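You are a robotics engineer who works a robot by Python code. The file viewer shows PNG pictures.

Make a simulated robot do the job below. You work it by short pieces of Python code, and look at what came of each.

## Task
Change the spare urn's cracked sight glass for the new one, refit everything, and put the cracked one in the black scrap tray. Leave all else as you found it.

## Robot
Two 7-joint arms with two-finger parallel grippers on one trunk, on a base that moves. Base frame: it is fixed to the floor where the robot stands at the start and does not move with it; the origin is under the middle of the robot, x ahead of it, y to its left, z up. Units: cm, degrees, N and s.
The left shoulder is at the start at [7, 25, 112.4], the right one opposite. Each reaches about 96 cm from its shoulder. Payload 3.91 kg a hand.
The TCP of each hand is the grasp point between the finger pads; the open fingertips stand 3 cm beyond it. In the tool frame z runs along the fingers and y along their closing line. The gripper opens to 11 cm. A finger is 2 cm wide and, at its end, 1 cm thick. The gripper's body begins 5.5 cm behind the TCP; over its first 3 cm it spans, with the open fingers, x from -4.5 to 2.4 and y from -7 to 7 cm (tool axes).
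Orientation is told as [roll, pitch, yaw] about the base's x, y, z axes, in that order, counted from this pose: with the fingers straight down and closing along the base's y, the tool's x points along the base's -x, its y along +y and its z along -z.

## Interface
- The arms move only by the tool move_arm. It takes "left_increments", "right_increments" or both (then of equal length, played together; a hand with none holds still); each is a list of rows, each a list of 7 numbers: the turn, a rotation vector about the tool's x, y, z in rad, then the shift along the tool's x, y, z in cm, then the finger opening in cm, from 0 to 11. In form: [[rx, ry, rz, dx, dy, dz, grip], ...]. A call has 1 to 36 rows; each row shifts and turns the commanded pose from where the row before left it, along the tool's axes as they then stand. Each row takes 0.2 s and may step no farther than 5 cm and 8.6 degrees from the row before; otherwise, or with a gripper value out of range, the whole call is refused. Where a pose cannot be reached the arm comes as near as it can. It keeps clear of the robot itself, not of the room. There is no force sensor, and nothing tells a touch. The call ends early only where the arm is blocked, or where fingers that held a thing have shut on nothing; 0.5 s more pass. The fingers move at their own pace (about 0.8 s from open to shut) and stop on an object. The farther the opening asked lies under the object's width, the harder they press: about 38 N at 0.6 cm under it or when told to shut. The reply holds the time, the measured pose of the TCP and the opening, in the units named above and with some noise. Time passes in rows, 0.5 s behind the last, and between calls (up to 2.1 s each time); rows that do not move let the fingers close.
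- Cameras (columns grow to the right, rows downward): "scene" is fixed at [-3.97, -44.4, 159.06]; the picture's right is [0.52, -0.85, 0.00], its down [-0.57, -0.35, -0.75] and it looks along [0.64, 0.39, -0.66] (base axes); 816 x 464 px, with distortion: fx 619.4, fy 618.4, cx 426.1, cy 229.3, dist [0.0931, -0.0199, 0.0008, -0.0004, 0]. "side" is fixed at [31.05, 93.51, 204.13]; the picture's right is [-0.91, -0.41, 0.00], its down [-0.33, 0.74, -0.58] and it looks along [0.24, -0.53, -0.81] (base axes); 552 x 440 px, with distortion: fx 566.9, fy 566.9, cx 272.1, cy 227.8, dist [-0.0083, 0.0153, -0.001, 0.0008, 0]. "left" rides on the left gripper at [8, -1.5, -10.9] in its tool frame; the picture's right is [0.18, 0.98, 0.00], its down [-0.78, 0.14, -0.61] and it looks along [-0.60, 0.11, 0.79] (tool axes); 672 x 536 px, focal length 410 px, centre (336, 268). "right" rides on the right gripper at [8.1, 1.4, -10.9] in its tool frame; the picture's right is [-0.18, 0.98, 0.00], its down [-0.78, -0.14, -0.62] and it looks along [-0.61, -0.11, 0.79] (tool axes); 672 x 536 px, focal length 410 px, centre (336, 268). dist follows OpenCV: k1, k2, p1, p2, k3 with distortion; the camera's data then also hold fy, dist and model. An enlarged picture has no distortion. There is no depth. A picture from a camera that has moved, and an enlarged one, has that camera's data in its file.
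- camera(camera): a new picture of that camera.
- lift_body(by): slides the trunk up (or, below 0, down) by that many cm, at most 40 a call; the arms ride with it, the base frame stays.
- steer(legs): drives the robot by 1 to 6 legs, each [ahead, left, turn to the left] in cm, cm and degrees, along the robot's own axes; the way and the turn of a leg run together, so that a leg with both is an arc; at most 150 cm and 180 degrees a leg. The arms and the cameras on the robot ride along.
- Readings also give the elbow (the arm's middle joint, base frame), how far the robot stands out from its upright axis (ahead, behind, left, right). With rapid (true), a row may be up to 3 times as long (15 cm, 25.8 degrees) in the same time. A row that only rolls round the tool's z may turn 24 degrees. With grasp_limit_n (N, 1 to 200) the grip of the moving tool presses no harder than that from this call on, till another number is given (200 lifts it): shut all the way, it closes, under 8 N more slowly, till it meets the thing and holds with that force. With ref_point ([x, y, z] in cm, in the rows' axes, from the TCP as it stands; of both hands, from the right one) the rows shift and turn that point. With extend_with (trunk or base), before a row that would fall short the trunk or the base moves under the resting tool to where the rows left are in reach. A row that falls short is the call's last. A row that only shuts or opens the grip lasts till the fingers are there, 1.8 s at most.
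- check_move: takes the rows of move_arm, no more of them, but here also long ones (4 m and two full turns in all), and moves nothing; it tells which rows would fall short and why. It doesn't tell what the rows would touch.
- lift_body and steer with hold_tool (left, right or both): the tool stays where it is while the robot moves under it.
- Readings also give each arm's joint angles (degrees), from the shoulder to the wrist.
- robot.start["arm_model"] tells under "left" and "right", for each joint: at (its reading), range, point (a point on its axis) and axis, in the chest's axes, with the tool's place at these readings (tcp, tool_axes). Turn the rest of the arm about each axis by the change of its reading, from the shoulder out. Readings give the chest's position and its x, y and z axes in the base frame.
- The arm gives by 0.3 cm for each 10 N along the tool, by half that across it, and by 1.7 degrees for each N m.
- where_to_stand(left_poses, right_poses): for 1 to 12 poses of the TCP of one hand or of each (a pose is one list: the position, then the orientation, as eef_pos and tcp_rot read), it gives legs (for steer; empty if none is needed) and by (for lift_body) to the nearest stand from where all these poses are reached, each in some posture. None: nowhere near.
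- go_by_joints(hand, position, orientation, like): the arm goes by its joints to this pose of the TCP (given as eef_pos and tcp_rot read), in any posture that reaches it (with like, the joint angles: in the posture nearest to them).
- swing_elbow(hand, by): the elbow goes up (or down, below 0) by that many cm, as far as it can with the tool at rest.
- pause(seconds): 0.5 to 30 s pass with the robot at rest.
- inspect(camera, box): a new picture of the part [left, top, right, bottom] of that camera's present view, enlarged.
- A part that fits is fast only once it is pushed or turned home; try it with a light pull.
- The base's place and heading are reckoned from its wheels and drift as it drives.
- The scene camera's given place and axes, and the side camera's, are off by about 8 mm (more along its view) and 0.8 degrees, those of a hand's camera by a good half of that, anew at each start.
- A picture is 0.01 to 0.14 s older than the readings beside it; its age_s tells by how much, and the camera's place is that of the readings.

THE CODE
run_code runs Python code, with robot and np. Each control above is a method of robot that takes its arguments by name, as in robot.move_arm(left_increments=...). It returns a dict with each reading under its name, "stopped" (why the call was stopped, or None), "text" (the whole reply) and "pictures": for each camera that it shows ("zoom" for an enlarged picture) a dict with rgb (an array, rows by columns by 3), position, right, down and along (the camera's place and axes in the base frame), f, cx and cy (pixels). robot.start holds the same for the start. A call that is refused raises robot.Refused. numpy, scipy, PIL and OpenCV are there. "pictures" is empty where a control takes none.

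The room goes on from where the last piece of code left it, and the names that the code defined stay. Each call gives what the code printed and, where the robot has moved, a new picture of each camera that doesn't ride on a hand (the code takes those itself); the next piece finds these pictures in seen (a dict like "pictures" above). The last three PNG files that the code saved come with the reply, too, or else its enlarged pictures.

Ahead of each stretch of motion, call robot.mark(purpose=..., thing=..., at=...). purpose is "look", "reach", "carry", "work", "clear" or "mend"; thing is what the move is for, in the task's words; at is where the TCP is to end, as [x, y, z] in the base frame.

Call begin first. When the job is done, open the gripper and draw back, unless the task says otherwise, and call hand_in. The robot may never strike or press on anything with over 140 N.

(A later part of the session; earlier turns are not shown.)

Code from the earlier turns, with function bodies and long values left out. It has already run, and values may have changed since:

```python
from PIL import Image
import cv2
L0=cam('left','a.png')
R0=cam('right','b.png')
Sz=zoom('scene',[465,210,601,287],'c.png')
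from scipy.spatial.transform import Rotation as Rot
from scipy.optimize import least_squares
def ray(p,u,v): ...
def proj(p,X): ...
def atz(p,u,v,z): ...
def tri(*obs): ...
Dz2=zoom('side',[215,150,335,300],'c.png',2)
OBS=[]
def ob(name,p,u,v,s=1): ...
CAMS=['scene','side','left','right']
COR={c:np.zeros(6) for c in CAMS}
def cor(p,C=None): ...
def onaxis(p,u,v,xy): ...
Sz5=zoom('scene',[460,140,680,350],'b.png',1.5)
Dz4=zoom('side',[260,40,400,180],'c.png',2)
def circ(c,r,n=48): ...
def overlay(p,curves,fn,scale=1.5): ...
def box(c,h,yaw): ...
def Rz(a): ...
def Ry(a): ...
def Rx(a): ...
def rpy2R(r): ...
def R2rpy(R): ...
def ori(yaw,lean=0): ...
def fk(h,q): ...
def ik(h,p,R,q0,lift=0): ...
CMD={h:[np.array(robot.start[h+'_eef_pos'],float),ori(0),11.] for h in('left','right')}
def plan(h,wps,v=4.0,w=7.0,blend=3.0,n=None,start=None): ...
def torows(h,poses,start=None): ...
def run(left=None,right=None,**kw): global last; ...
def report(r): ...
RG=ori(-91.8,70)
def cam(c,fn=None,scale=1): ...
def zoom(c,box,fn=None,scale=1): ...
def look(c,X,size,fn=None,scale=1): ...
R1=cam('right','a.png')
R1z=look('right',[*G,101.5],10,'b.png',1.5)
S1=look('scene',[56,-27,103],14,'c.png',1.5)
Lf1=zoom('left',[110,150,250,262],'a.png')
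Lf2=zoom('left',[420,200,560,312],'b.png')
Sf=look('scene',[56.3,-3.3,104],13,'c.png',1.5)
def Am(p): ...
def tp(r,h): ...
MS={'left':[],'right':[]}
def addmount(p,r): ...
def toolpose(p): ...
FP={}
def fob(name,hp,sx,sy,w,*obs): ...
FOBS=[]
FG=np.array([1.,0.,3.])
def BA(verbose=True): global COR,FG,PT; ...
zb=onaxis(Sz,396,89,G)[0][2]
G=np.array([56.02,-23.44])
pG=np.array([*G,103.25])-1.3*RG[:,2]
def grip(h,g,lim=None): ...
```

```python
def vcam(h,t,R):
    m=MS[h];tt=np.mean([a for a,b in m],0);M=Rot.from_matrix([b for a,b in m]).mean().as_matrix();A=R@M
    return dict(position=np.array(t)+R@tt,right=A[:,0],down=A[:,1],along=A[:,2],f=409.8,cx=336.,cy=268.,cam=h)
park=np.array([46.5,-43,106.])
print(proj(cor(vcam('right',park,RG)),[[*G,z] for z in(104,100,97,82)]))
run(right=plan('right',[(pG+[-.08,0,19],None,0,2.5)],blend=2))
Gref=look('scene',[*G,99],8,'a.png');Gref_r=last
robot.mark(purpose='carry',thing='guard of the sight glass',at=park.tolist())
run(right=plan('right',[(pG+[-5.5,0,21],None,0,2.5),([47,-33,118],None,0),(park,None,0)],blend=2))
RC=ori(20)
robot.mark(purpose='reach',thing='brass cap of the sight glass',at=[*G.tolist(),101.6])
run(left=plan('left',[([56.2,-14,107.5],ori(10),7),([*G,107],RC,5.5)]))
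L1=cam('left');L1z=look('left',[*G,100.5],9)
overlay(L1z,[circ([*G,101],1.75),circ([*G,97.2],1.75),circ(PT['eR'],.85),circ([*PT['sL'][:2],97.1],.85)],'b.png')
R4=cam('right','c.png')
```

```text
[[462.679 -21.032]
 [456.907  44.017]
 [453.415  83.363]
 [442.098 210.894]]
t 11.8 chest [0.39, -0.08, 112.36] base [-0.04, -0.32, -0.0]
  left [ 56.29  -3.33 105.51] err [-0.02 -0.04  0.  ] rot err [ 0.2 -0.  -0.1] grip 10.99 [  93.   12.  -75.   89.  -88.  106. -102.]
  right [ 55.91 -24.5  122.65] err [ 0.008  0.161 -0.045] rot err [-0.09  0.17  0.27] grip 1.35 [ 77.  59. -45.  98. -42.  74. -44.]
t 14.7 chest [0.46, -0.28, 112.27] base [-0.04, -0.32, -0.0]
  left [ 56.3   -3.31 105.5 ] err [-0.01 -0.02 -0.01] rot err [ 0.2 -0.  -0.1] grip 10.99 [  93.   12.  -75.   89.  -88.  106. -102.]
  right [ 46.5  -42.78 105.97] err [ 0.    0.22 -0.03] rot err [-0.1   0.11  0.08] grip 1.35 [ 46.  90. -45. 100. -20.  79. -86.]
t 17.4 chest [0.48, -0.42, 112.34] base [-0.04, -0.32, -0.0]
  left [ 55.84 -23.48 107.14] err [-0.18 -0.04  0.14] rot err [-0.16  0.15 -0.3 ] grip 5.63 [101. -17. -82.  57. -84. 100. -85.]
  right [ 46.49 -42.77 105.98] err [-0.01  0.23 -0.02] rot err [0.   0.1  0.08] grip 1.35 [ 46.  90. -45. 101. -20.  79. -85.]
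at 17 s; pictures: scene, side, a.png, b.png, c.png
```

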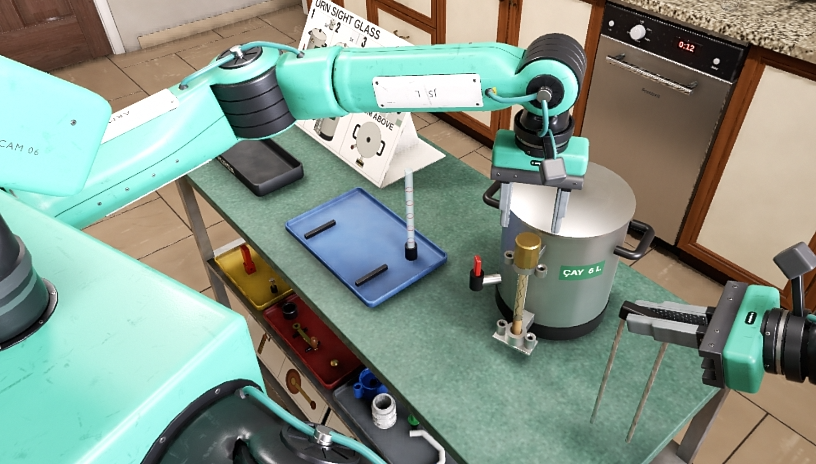

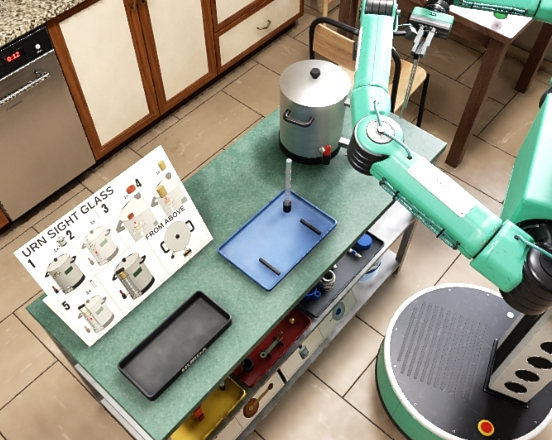

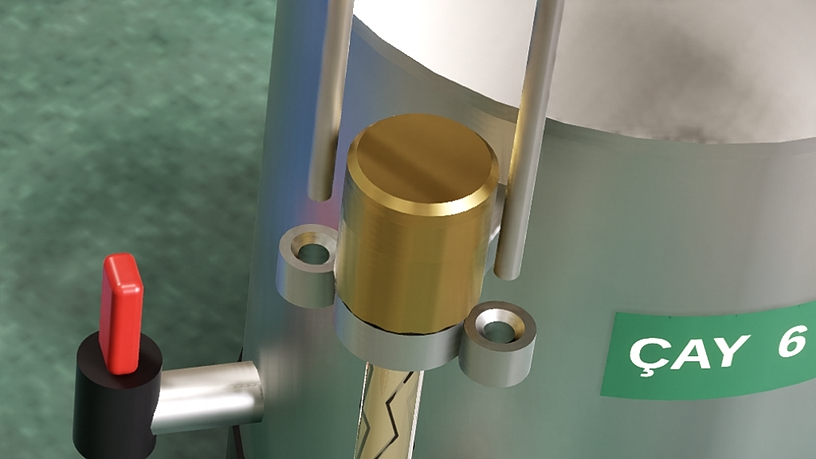

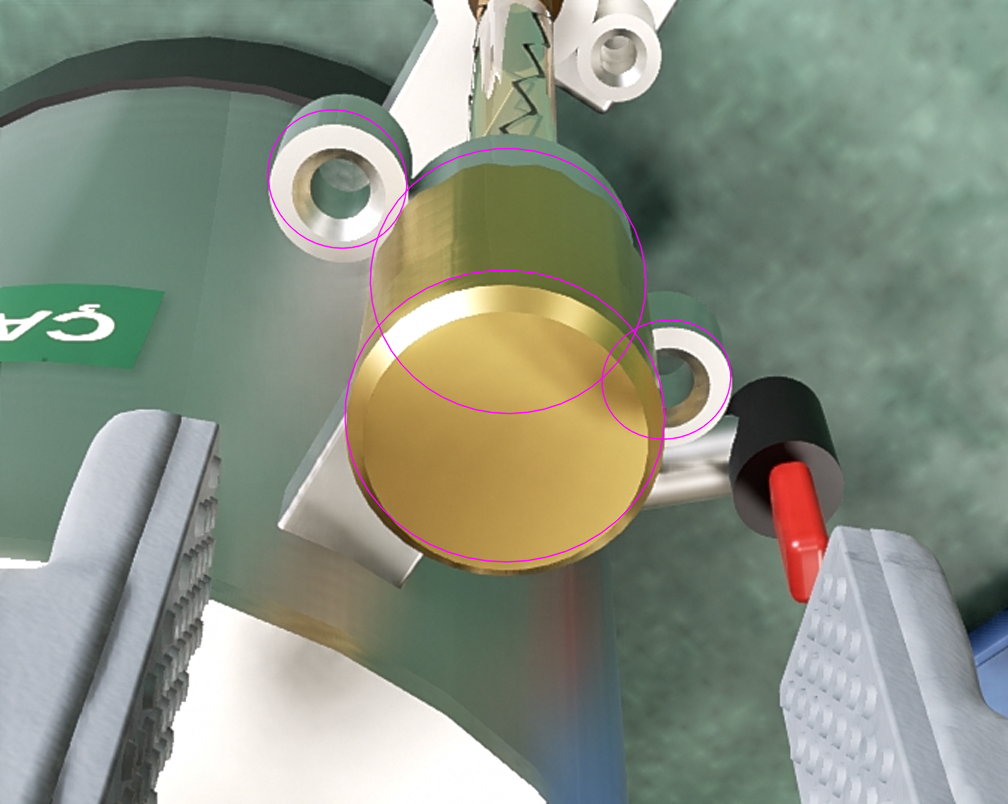

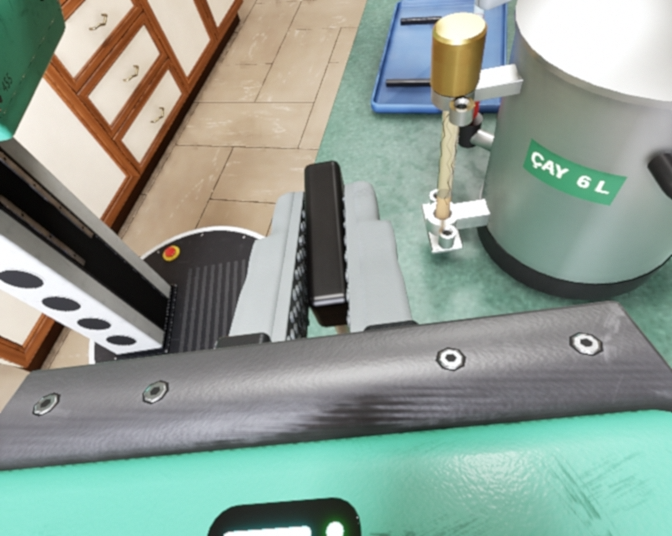

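```python
addmount(L1,last);addmount(R4,last)
print(atz(cor(L1z),339/1.5,193/1.5,97.1),atz(cor(L1z),506/1.5,430/1.5,101.0),toolpose(L1)[0])
pC=np.array([56.12,-23.42,101.7])
run(left=plan('left',[(pC,None,4.8,2.0)],blend=2))
Rc0=look('right',[*G,99.5],8);Sc0=look('scene',[*G,99],8)
grip('left',0,25)
Lc0=zoom('left',[250,70,480,254],'a.png');Lc0_r=last
robot.mark(purpose='work',thing='brass cap of the sight glass',at=(pC+[0,0,5]).tolist())
run(left=plan('left',[(pC+[0,0,1.3],None,0,.4)],blend=1.5))
Sc1=look('scene',[*G,99],8,'b.png');Rc1=look('right',[*G,99.5],8,'c.png')
```

```text
[ 56.053 -25.821  97.1  ] [ 56.075 -23.388 101.   ] [ 55.866 -23.399 107.08 ]
t 19.0 chest [0.47, -0.42, 112.34] base [-0.04, -0.32, -0.0]
  left [ 55.9  -23.22 101.91] err [-0.22  0.2   0.21] rot err [ 0.26 -0.12  0.1 ] grip 4.7 [ 97. -16. -85.  60. -86.  96. -84.]
  right [ 46.48 -42.78 105.98] err [-0.02  0.22 -0.02] rot err [0.   0.1  0.08] grip 1.35 [ 46.  90. -45. 101. -20.  79. -85.]
t 20.1 chest [0.49, -0.47, 112.34] base [-0.04, -0.32, -0.0]
  left [ 55.98 -23.15 101.96] err [-0.14  0.27  0.26] rot err [-0.03 -0.22  0.2 ] grip 3.45 [ 97. -16. -85.  60. -87.  96. -84.]
  right [ 46.49 -42.81 105.96] err [-0.01  0.19 -0.04] rot err [0.   0.1  0.08] grip 1.35 [ 46.  90. -45. 101. -20.  79. -85.]
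t 21.3 chest [0.69, -0.42, 112.31] base [-0.03, -0.32, -0.0]
  left [ 56.34 -23.1  102.31] err [ 0.22  0.32 -0.69] rot err [0.32 0.01 0.1 ] grip 3.48 [ 97. -16. -84.  60. -86.  97. -84.]
  right [ 46.71 -42.68 106.  ] err [0.21 0.32 0.  ] rot err [0.01 0.21 0.16] grip 1.35 [ 46.  90. -45. 101. -20.  79. -85.]
at 21 s; pictures: scene, side, a.png, b.png, c.png
```

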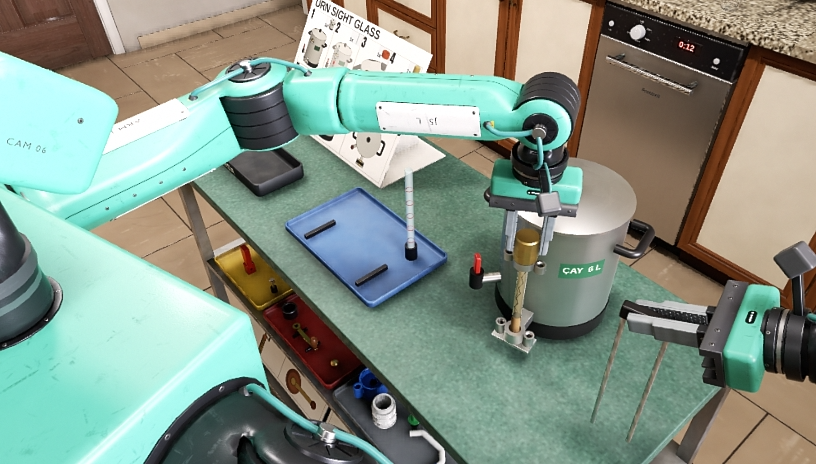

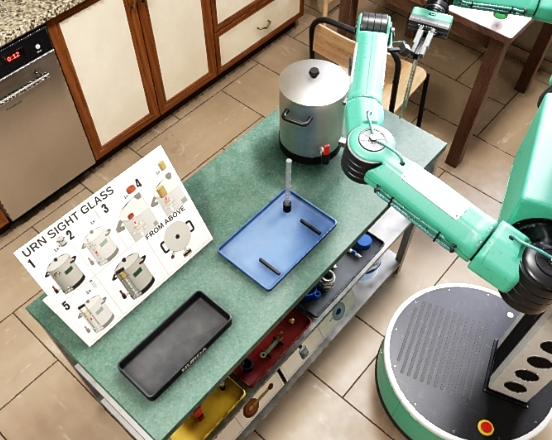

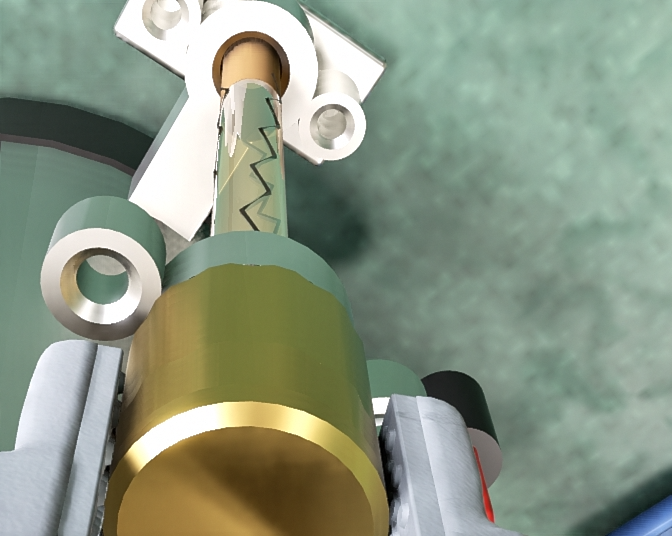

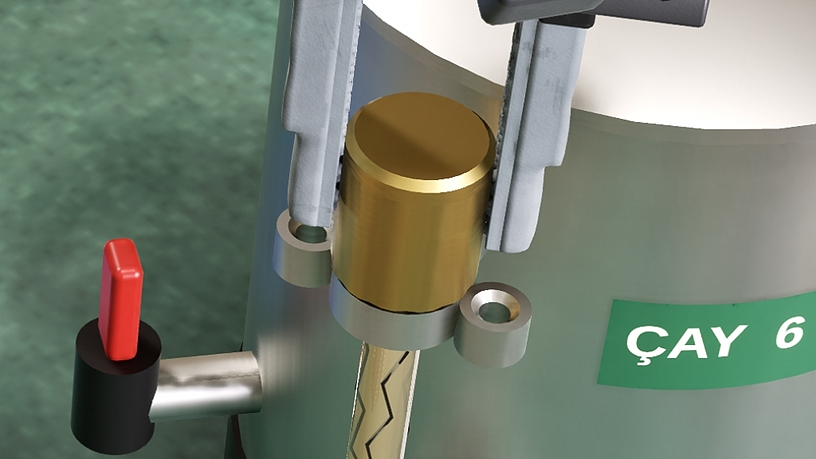

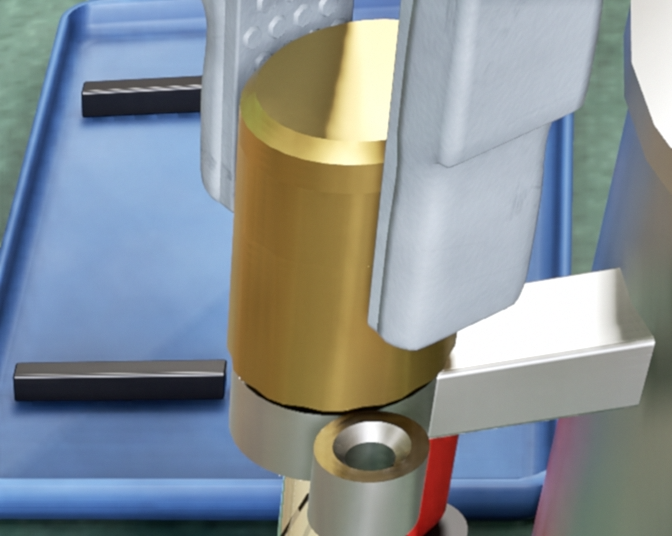

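```python
zoom('side',[130,145,222,218],'a.png',2)
zoom('scene',[300,0,436,77],'b.png')
Lc1=zoom('left',[250,70,480,254],'c.png')
```

```text
at 21 s; pictures: a.png, b.png, c.png
```

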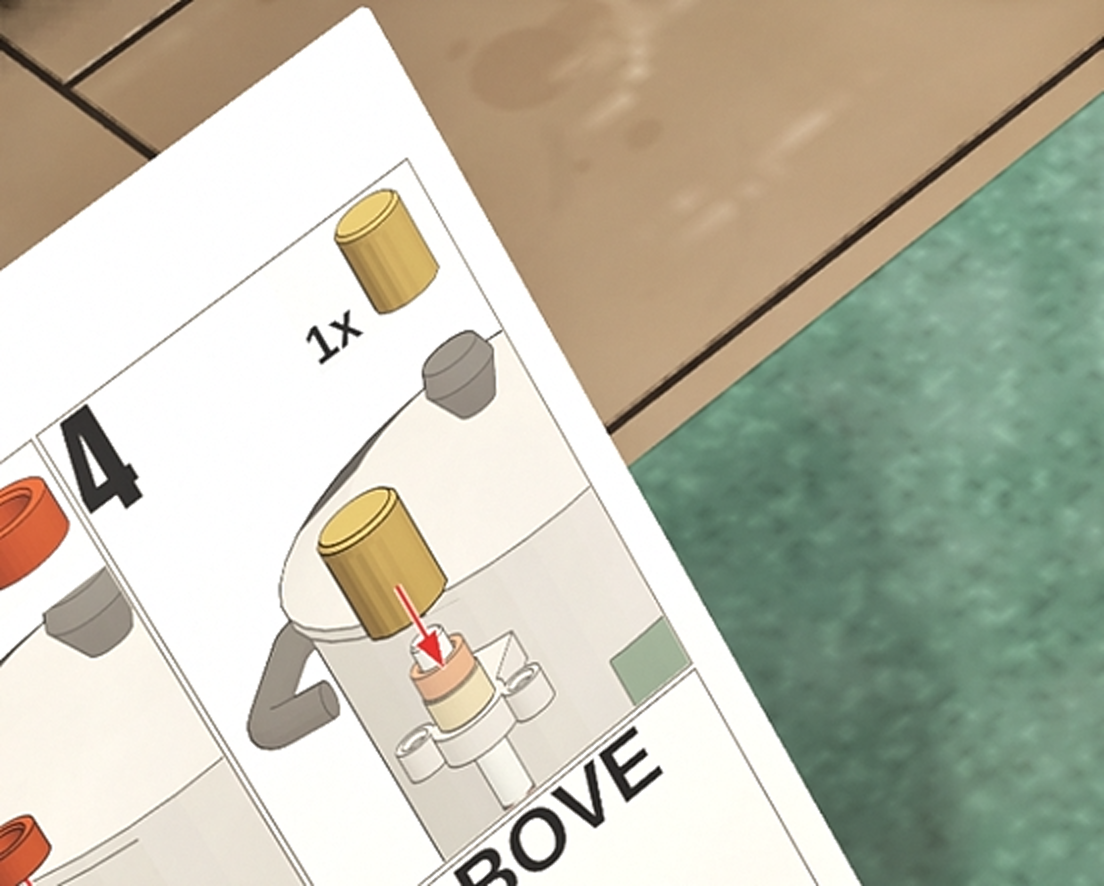

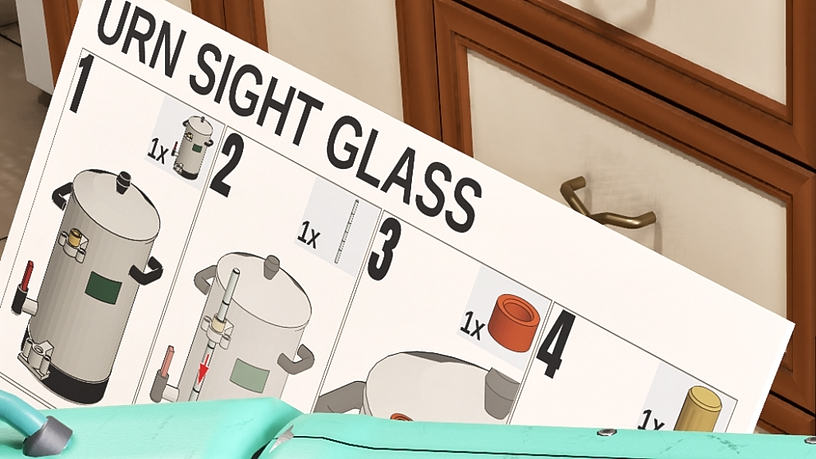

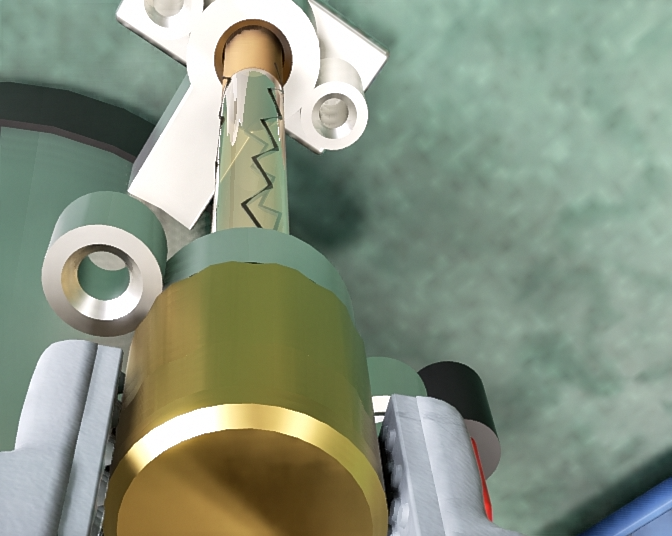

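```python
pC2=np.array([56.08,-23.48,102.05])
robot.mark(purpose='work',thing='brass cap of the sight glass',at=pC2.tolist())
run(left=plan('left',[(pC2,None,0,.5),(pC2,ori(65),0)],blend=1.5),grasp_limit_n=35)
Sc2=look('scene',[*G,99],8,'b.png');Rc2=look('right',[*G,99.5],8,'c.png');Lc2=zoom('left',[250,70,480,254],'a.png')
```

```text
t 23.7 chest [0.48, -0.34, 112.31] base [-0.04, -0.32, -0.0]
  left [ 56.02 -23.31 101.91] err [-0.06  0.17 -0.14] rot err [ 0.13  0.27 -0.  ] grip 3.4 [ 97. -16. -85.  60. -85.  96. -39.]
  right [ 46.6  -42.72 105.94] err [ 0.1   0.28 -0.06] rot err [0.   0.1  0.18] grip 1.35 [ 46.  90. -45. 101. -20.  79. -85.]
at 24 s; pictures: scene, side, b.png, c.png, a.png
```

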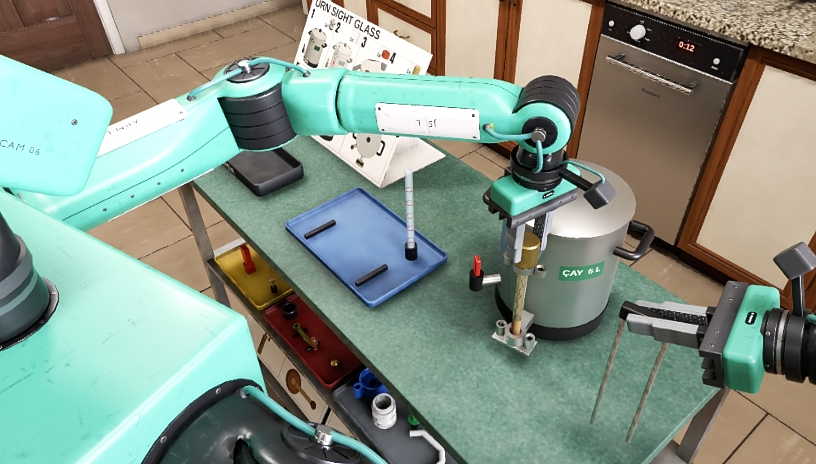

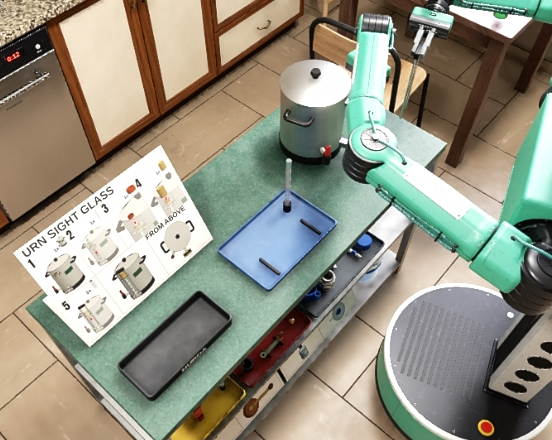

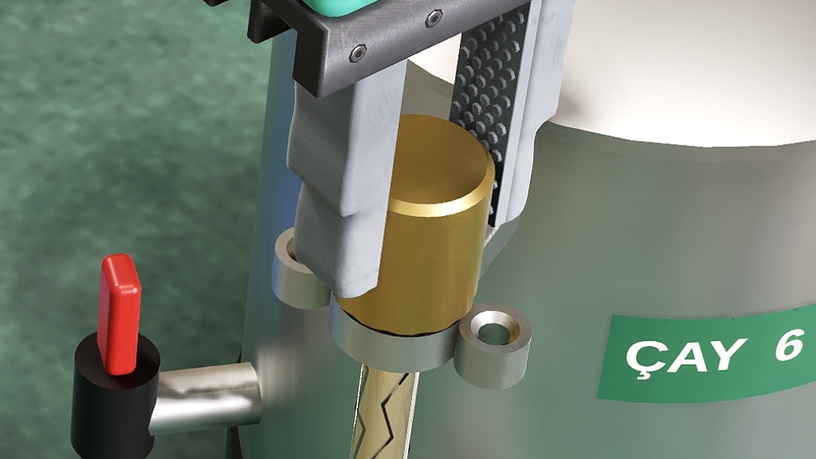

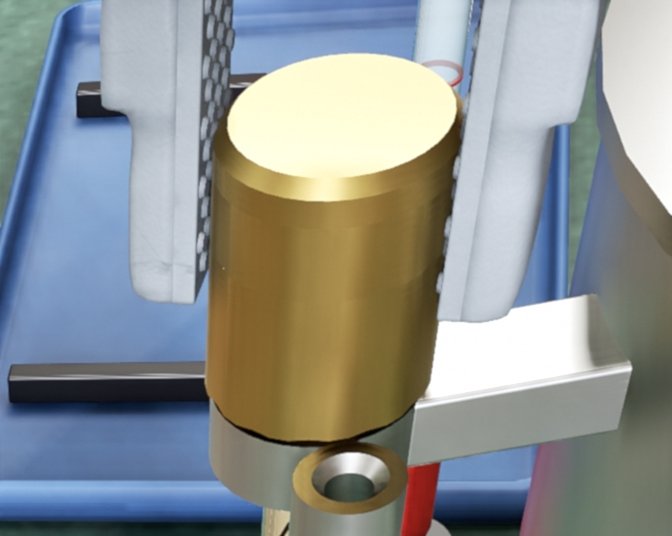

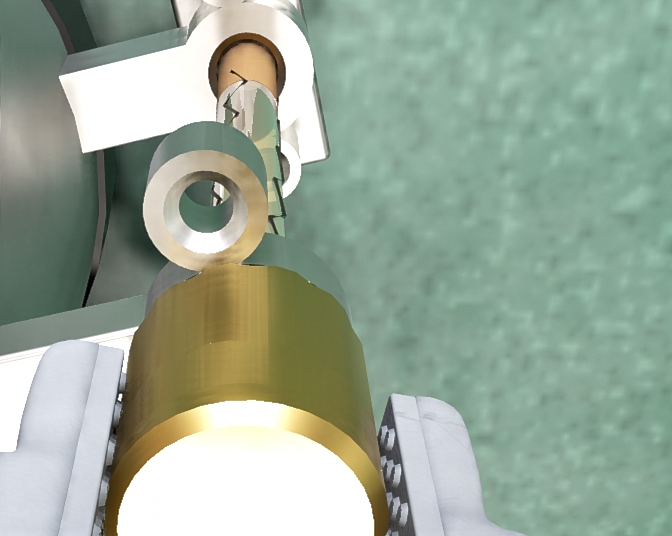

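```python
def crop(p,b,s): return cv2.resize(p['rgb'][b[1]:b[3],b[0]:b[2]],None,fx=s,fy=s,interpolation=cv2.INTER_CUBIC)
Image.fromarray(np.vstack([crop(p,[190,360,460,470],3) for p in(Rc0,Rc1,Rc2)])).save('a.png')
Image.fromarray(np.vstack([crop(p,[310,280,500,360],4) for p in(Sc0,Sc1,Sc2)])).save('b.png')
```

```text
at 24 s; pictures: a.png, b.png
```

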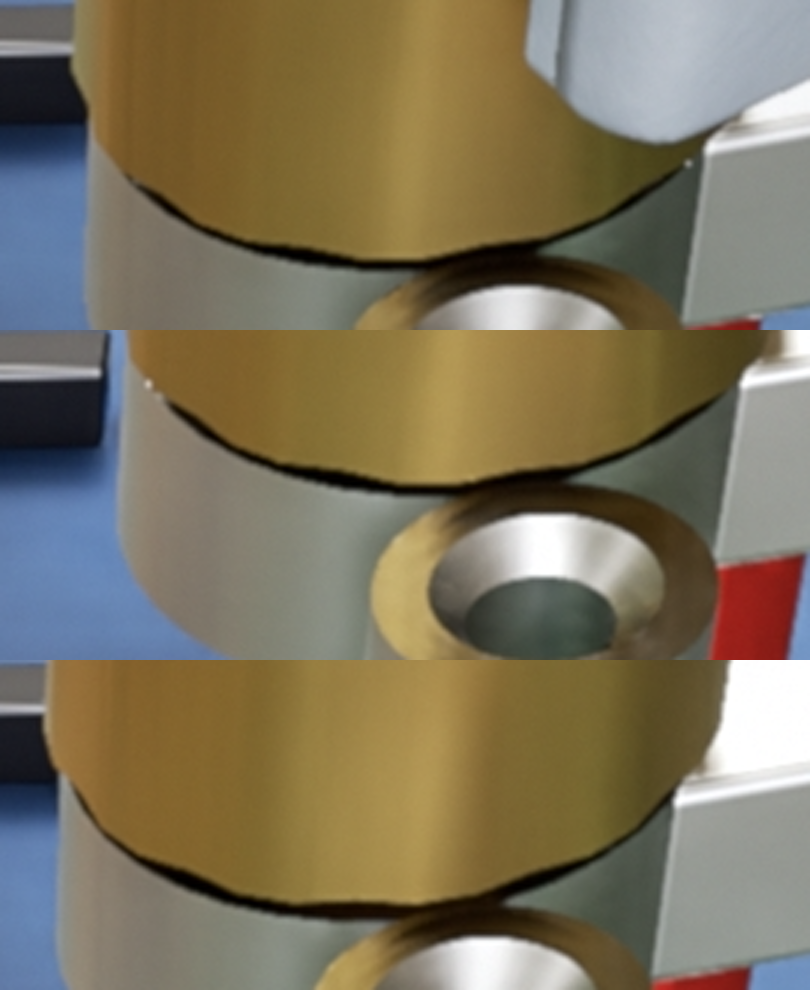

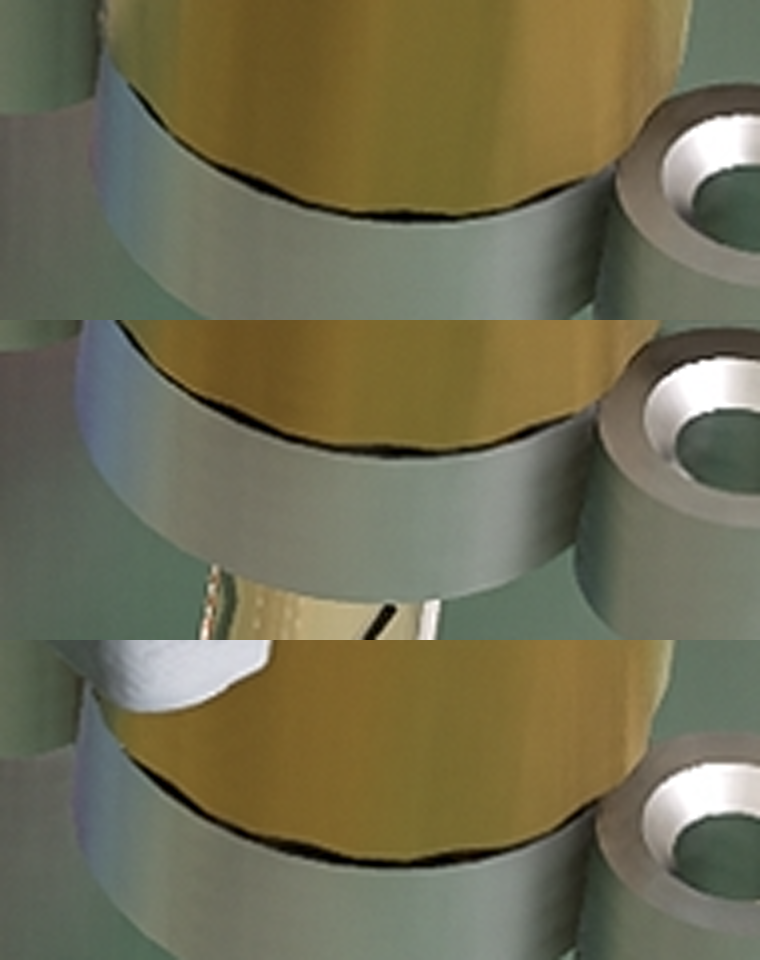

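```python
pC3=np.array([56.05,-23.48,102.35])
run(left=plan('left',[(pC3,ori(140),0)],w=8,blend=1.5))
Sc3=look('scene',[*G,99],8,'b.png');Rc3=look('right',[*G,99.5],8,'c.png')
Image.fromarray(np.vstack([crop(p,[190,360,460,470],3) for p in(Rc0,Rc2,Rc3)])).save('a.png')
```

```text
t 26.2 chest [0.46, -0.3, 112.37] base [-0.04, -0.32, -0.0]
  left [ 55.93 -23.39 102.12] err [-0.12  0.09 -0.23] rot err [0.04 0.36 0.1 ] grip 3.4 [ 99. -16. -87.  59. -83.  94.  36.]
  right [ 46.64 -42.71 105.93] err [ 0.14  0.29 -0.07] rot err [0.   0.14 0.18] grip 1.35 [ 46.  90. -45. 101. -20.  79. -85.]
at 26 s; pictures: scene, side, b.png, c.png, a.png
```

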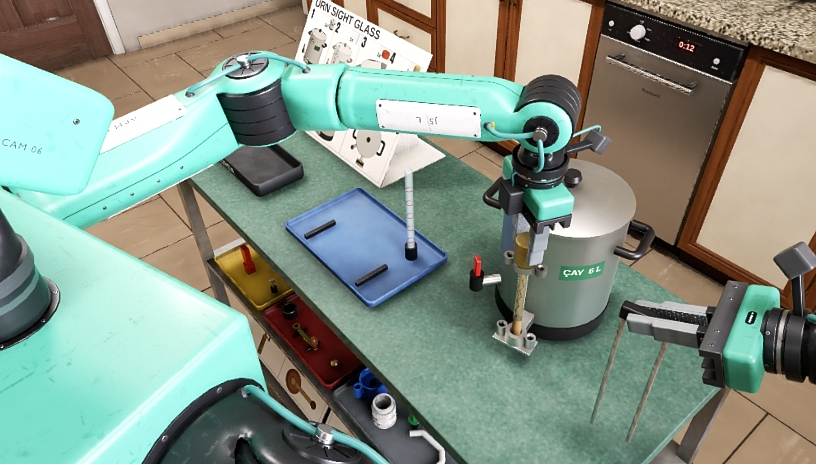

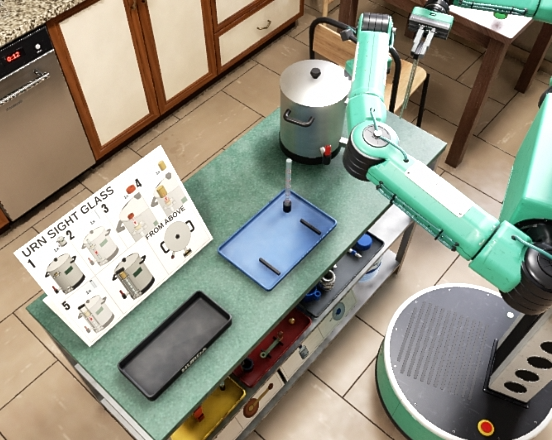

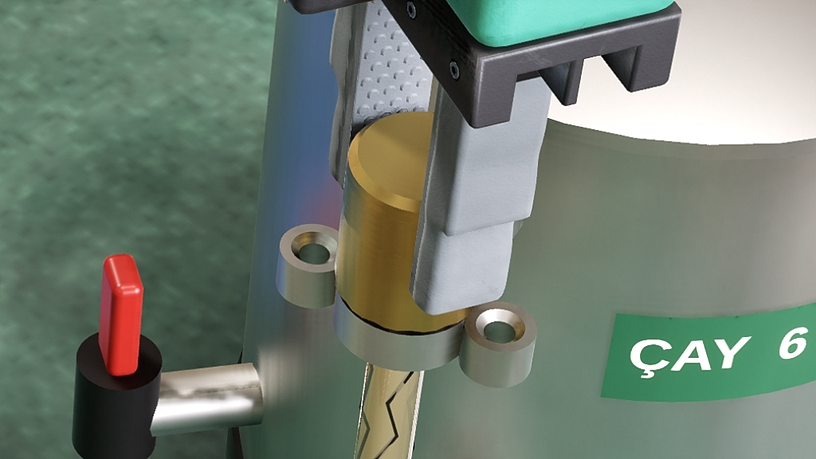

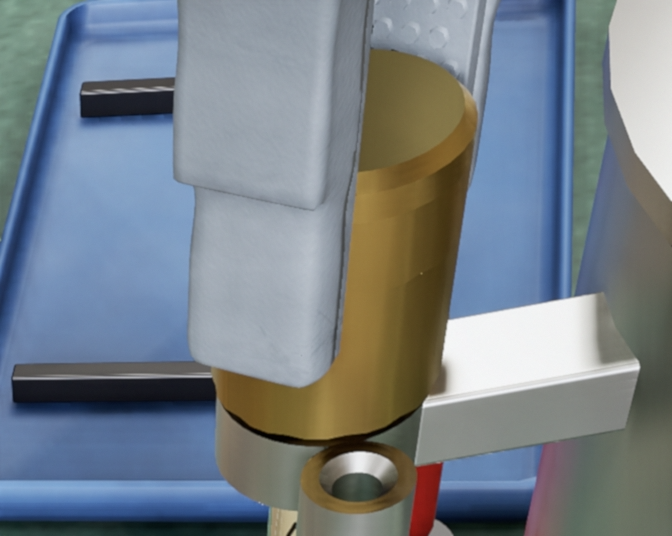

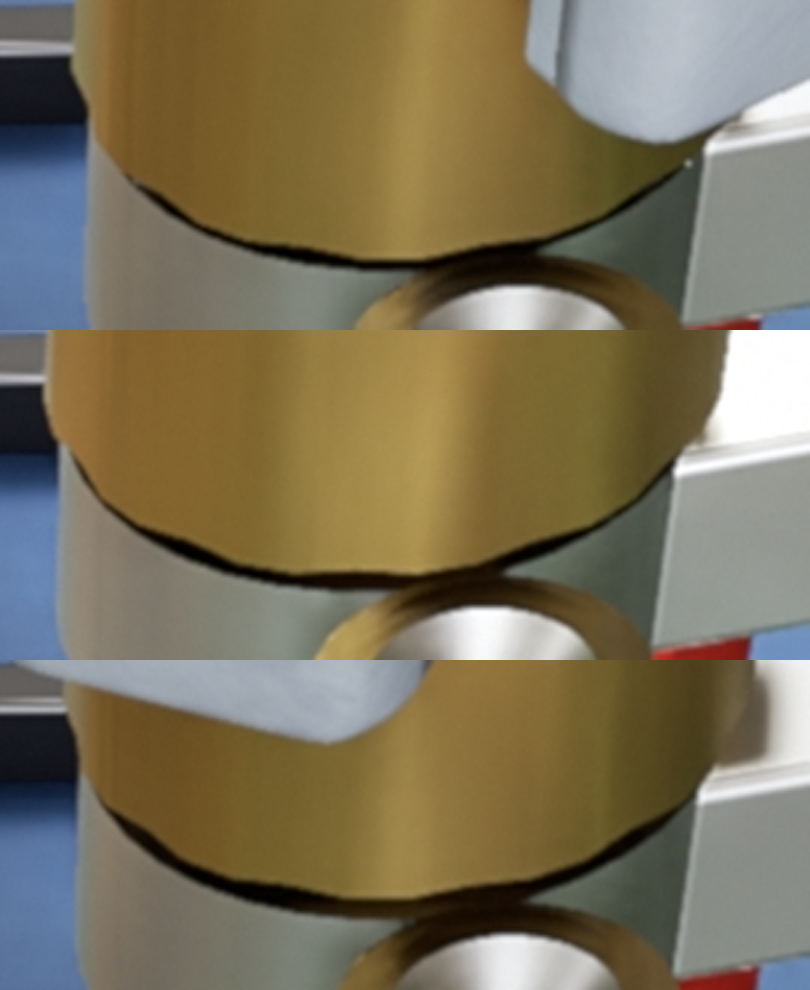

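```python
def roll(h,p,yaw0,yaw1,g,w=16,lean=0):
    n=int(np.ceil(abs(yaw1-yaw0)/w))+1;p0=CMD[h][0];g0=CMD[h][2]
    s=np.cumsum(np.r_[.5,np.ones(n-2),.5]);s/=s[-1]
    return [[p0+(np.array(p)-p0)*k,ori(yaw0+(yaw1-yaw0)*k,lean),g] for k in s]
pC4=np.array([56.05,-23.48,102.6])
run(left=roll('left',pC4,140,260,0,w=8.4))
Sc4=look('scene',[*G,99],8,'b.png');Rc4=look('right',[*G,99.5],8,'c.png')
Image.fromarray(np.vstack([crop(p,[190,360,460,470],3) for p in(Rc0,Rc3,Rc4)])).save('a.png')
```

```text
t 30.1 chest [0.5, -0.37, 112.36] base [-0.04, -0.32, -0.0]
  left [ 55.91 -23.48 102.13] err [-0.14  0.   -0.47] rot err [0.13 0.18 0.1 ] grip 3.4 [101. -16. -90.  60. -80.  93. 156.]
  right [ 46.7  -42.83 106.03] err [0.2  0.17 0.03] rot err [0.01 0.17 0.07] grip 1.35 [ 46.  90. -45. 101. -20.  79. -85.]
at 30 s; pictures: scene, side, b.png, c.png, a.png
```

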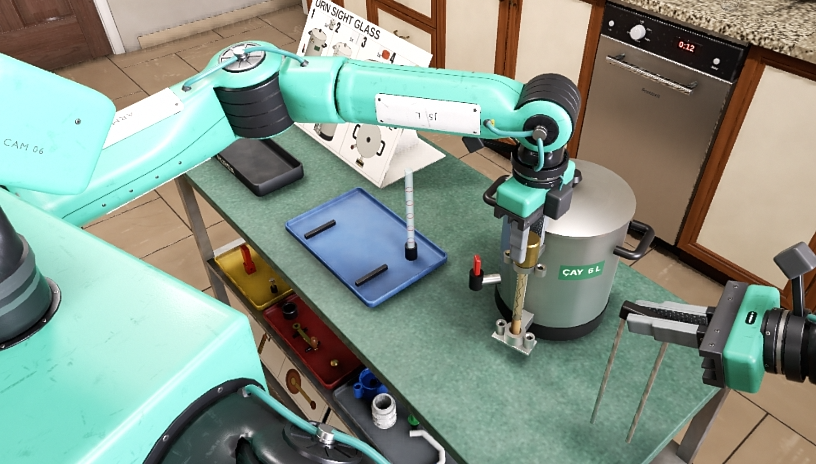

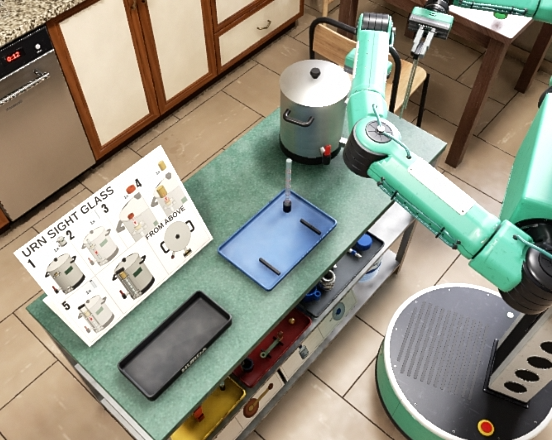

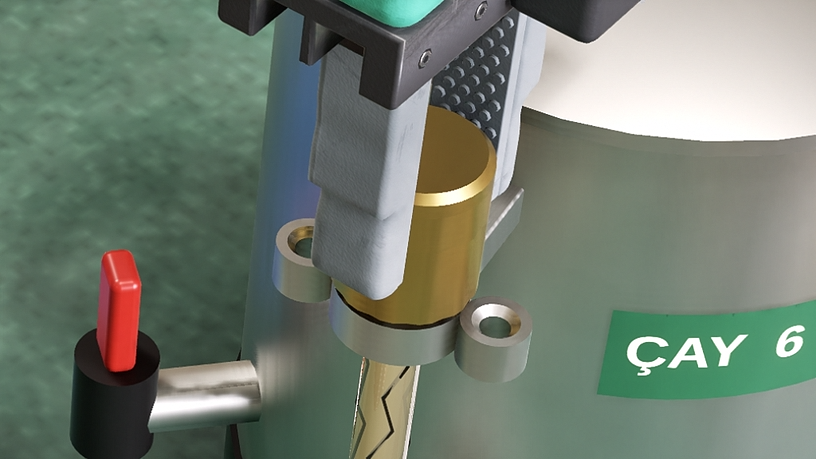

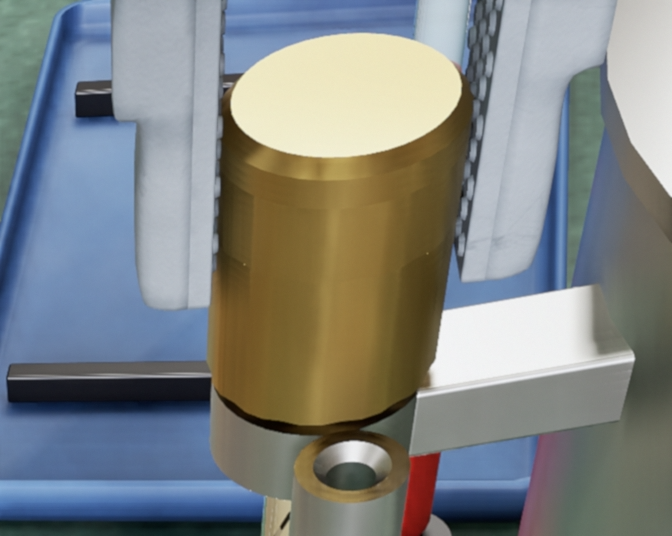

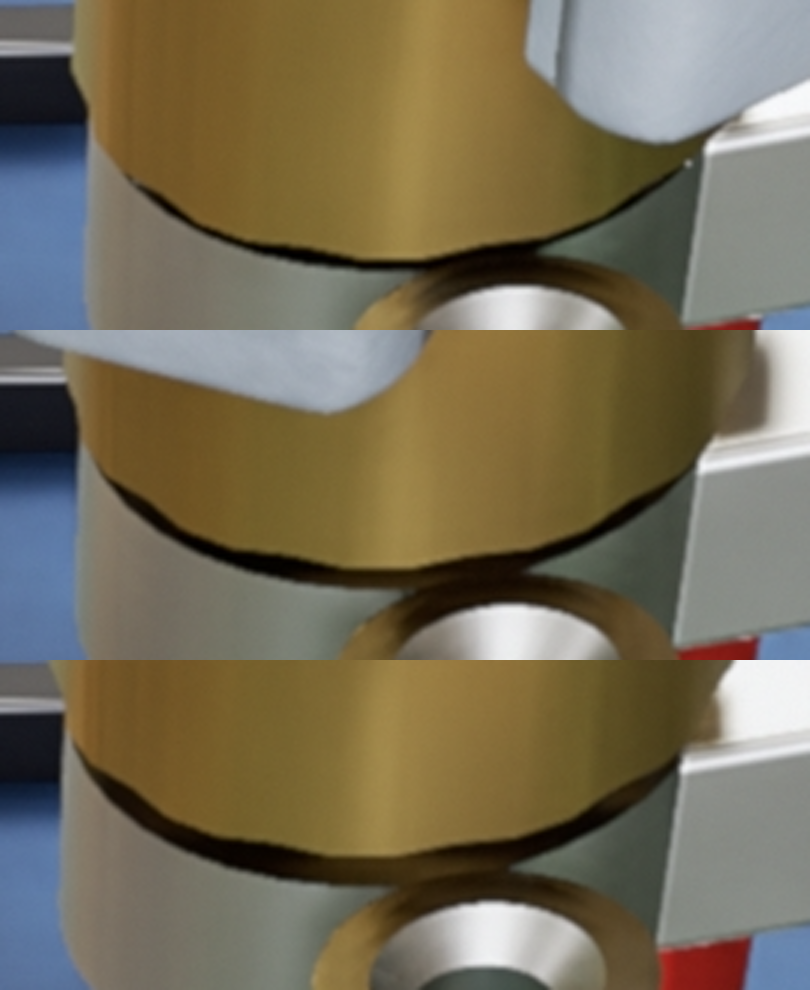

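```python
def roll(p,yaw0,yaw1,g,w=21):
    n=int(np.ceil(abs(yaw1-yaw0)/w))+1
    s=np.cumsum(np.r_[.5,np.ones(n-2),.5]);s/=s[-1]
    return [[np.array(p,float),ori(yaw0+(yaw1-yaw0)*k),g] for k in s]
p5=np.array([56.08,-23.52,101.95]);p6=p5+[0,0,.45]
run(left=[[p5,ori(260),0],[p5,ori(260),4.4]]+roll(p5,260,-55,4.4)+[[p5,ori(-55),0]])
Lc5=zoom('left',[250,70,480,254])
run(left=[[p6,ori(-50),0]]+roll(p6,-50,100,0,w=16))
Sc5=look('scene',[*G,99],8,'b.png');Rc5=look('right',[*G,99.5],8,'c.png')
Image.fromarray(np.vstack([crop(p,[190,360,460,470],3) for p in(Rc3,Rc4,Rc5)])).save('a.png')
```

```text
t 35.2 chest [0.36, -0.39, 112.42] base [-0.04, -0.32, -0.0]
  left [ 55.89 -23.42 102.21] err [-0.19  0.1   0.26] rot err [ 0.16  0.11 -0.2 ] grip 3.42 [  97.  -16.  -84.   59.  -86.   97. -159.]
  right [ 46.53 -42.64 106.13] err [0.03 0.36 0.13] rot err [0.11 0.17 0.27] grip 1.35 [ 46.  90. -45. 101. -20.  79. -85.]
t 38.0 chest [0.42, -0.31, 112.24] base [-0.04, -0.32, -0.0]
  left [ 55.83 -23.38 102.38] err [-0.25  0.14 -0.02] rot err [0.24 0.35 0.2 ] grip 3.42 [ 98. -16. -86.  59. -84.  95.  -4.]
  right [ 46.56 -42.62 106.12] err [0.06 0.38 0.12] rot err [0.11 0.17 0.17] grip 1.35 [ 46.  90. -45. 101. -20.  79. -85.]
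at 38 s; pictures: scene, side, b.png, c.png, a.png
```

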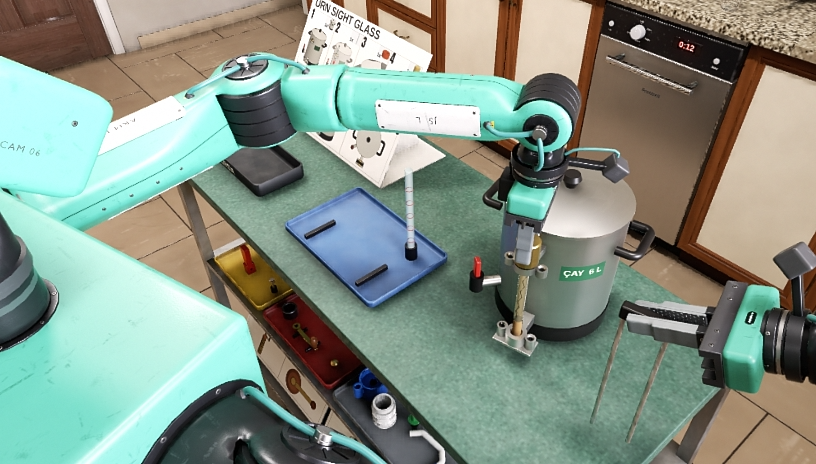

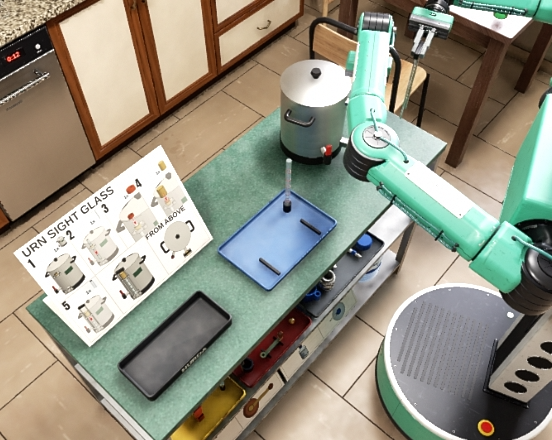

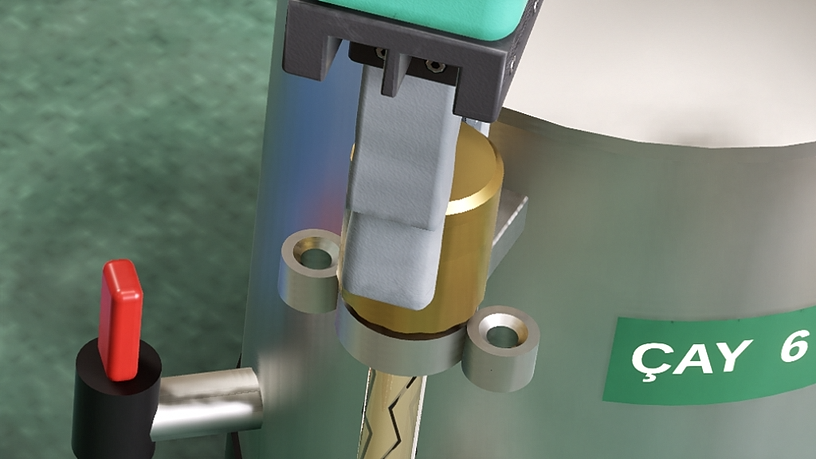

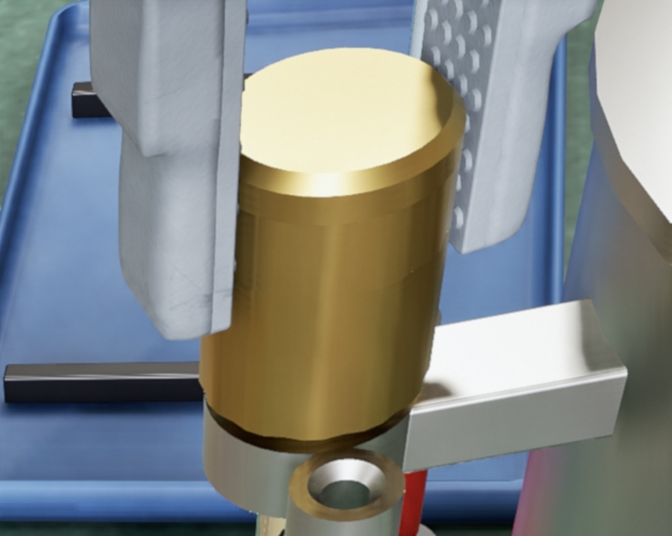

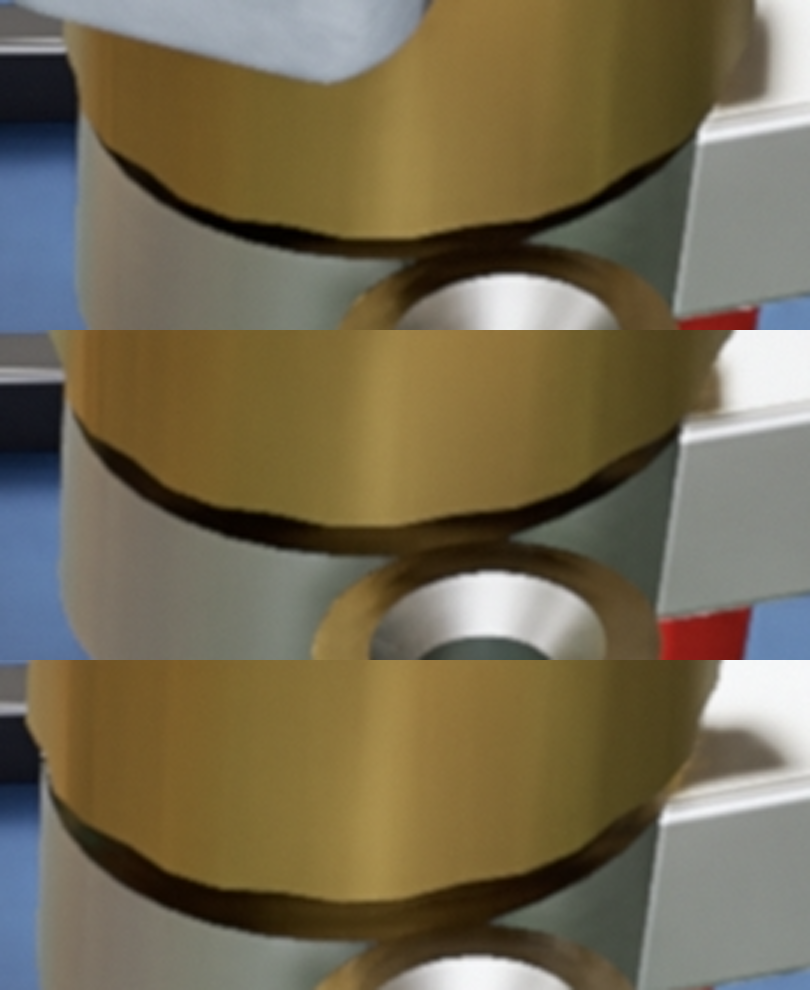

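```python
p7=p5+[0.03,0,.9]
run(left=[[p7,ori(106),0]]+roll(p7,106,180,0,w=16))
Sc6=look('scene',[*G,99],8,'b.png');Rc6=look('right',[*G,99.5],8,'c.png')
Image.fromarray(np.vstack([crop(p,[190,360,460,470],3) for p in(Rc4,Rc5,Rc6)])).save('a.png')
```

```text
t 39.7 chest [0.46, -0.41, 112.3] base [-0.04, -0.32, -0.0]
  left [ 56.05 -23.61 102.74] err [-0.06 -0.09 -0.11] rot err [0.2 0.4 0.1] grip 3.42 [100. -16. -87.  58. -82.  95.  75.]
  right [ 46.55 -42.65 106.12] err [0.05 0.35 0.12] rot err [0.11 0.17 0.27] grip 1.35 [ 46.  90. -45. 101. -20.  79. -85.]
at 40 s; pictures: scene, side, b.png, c.png, a.png
```

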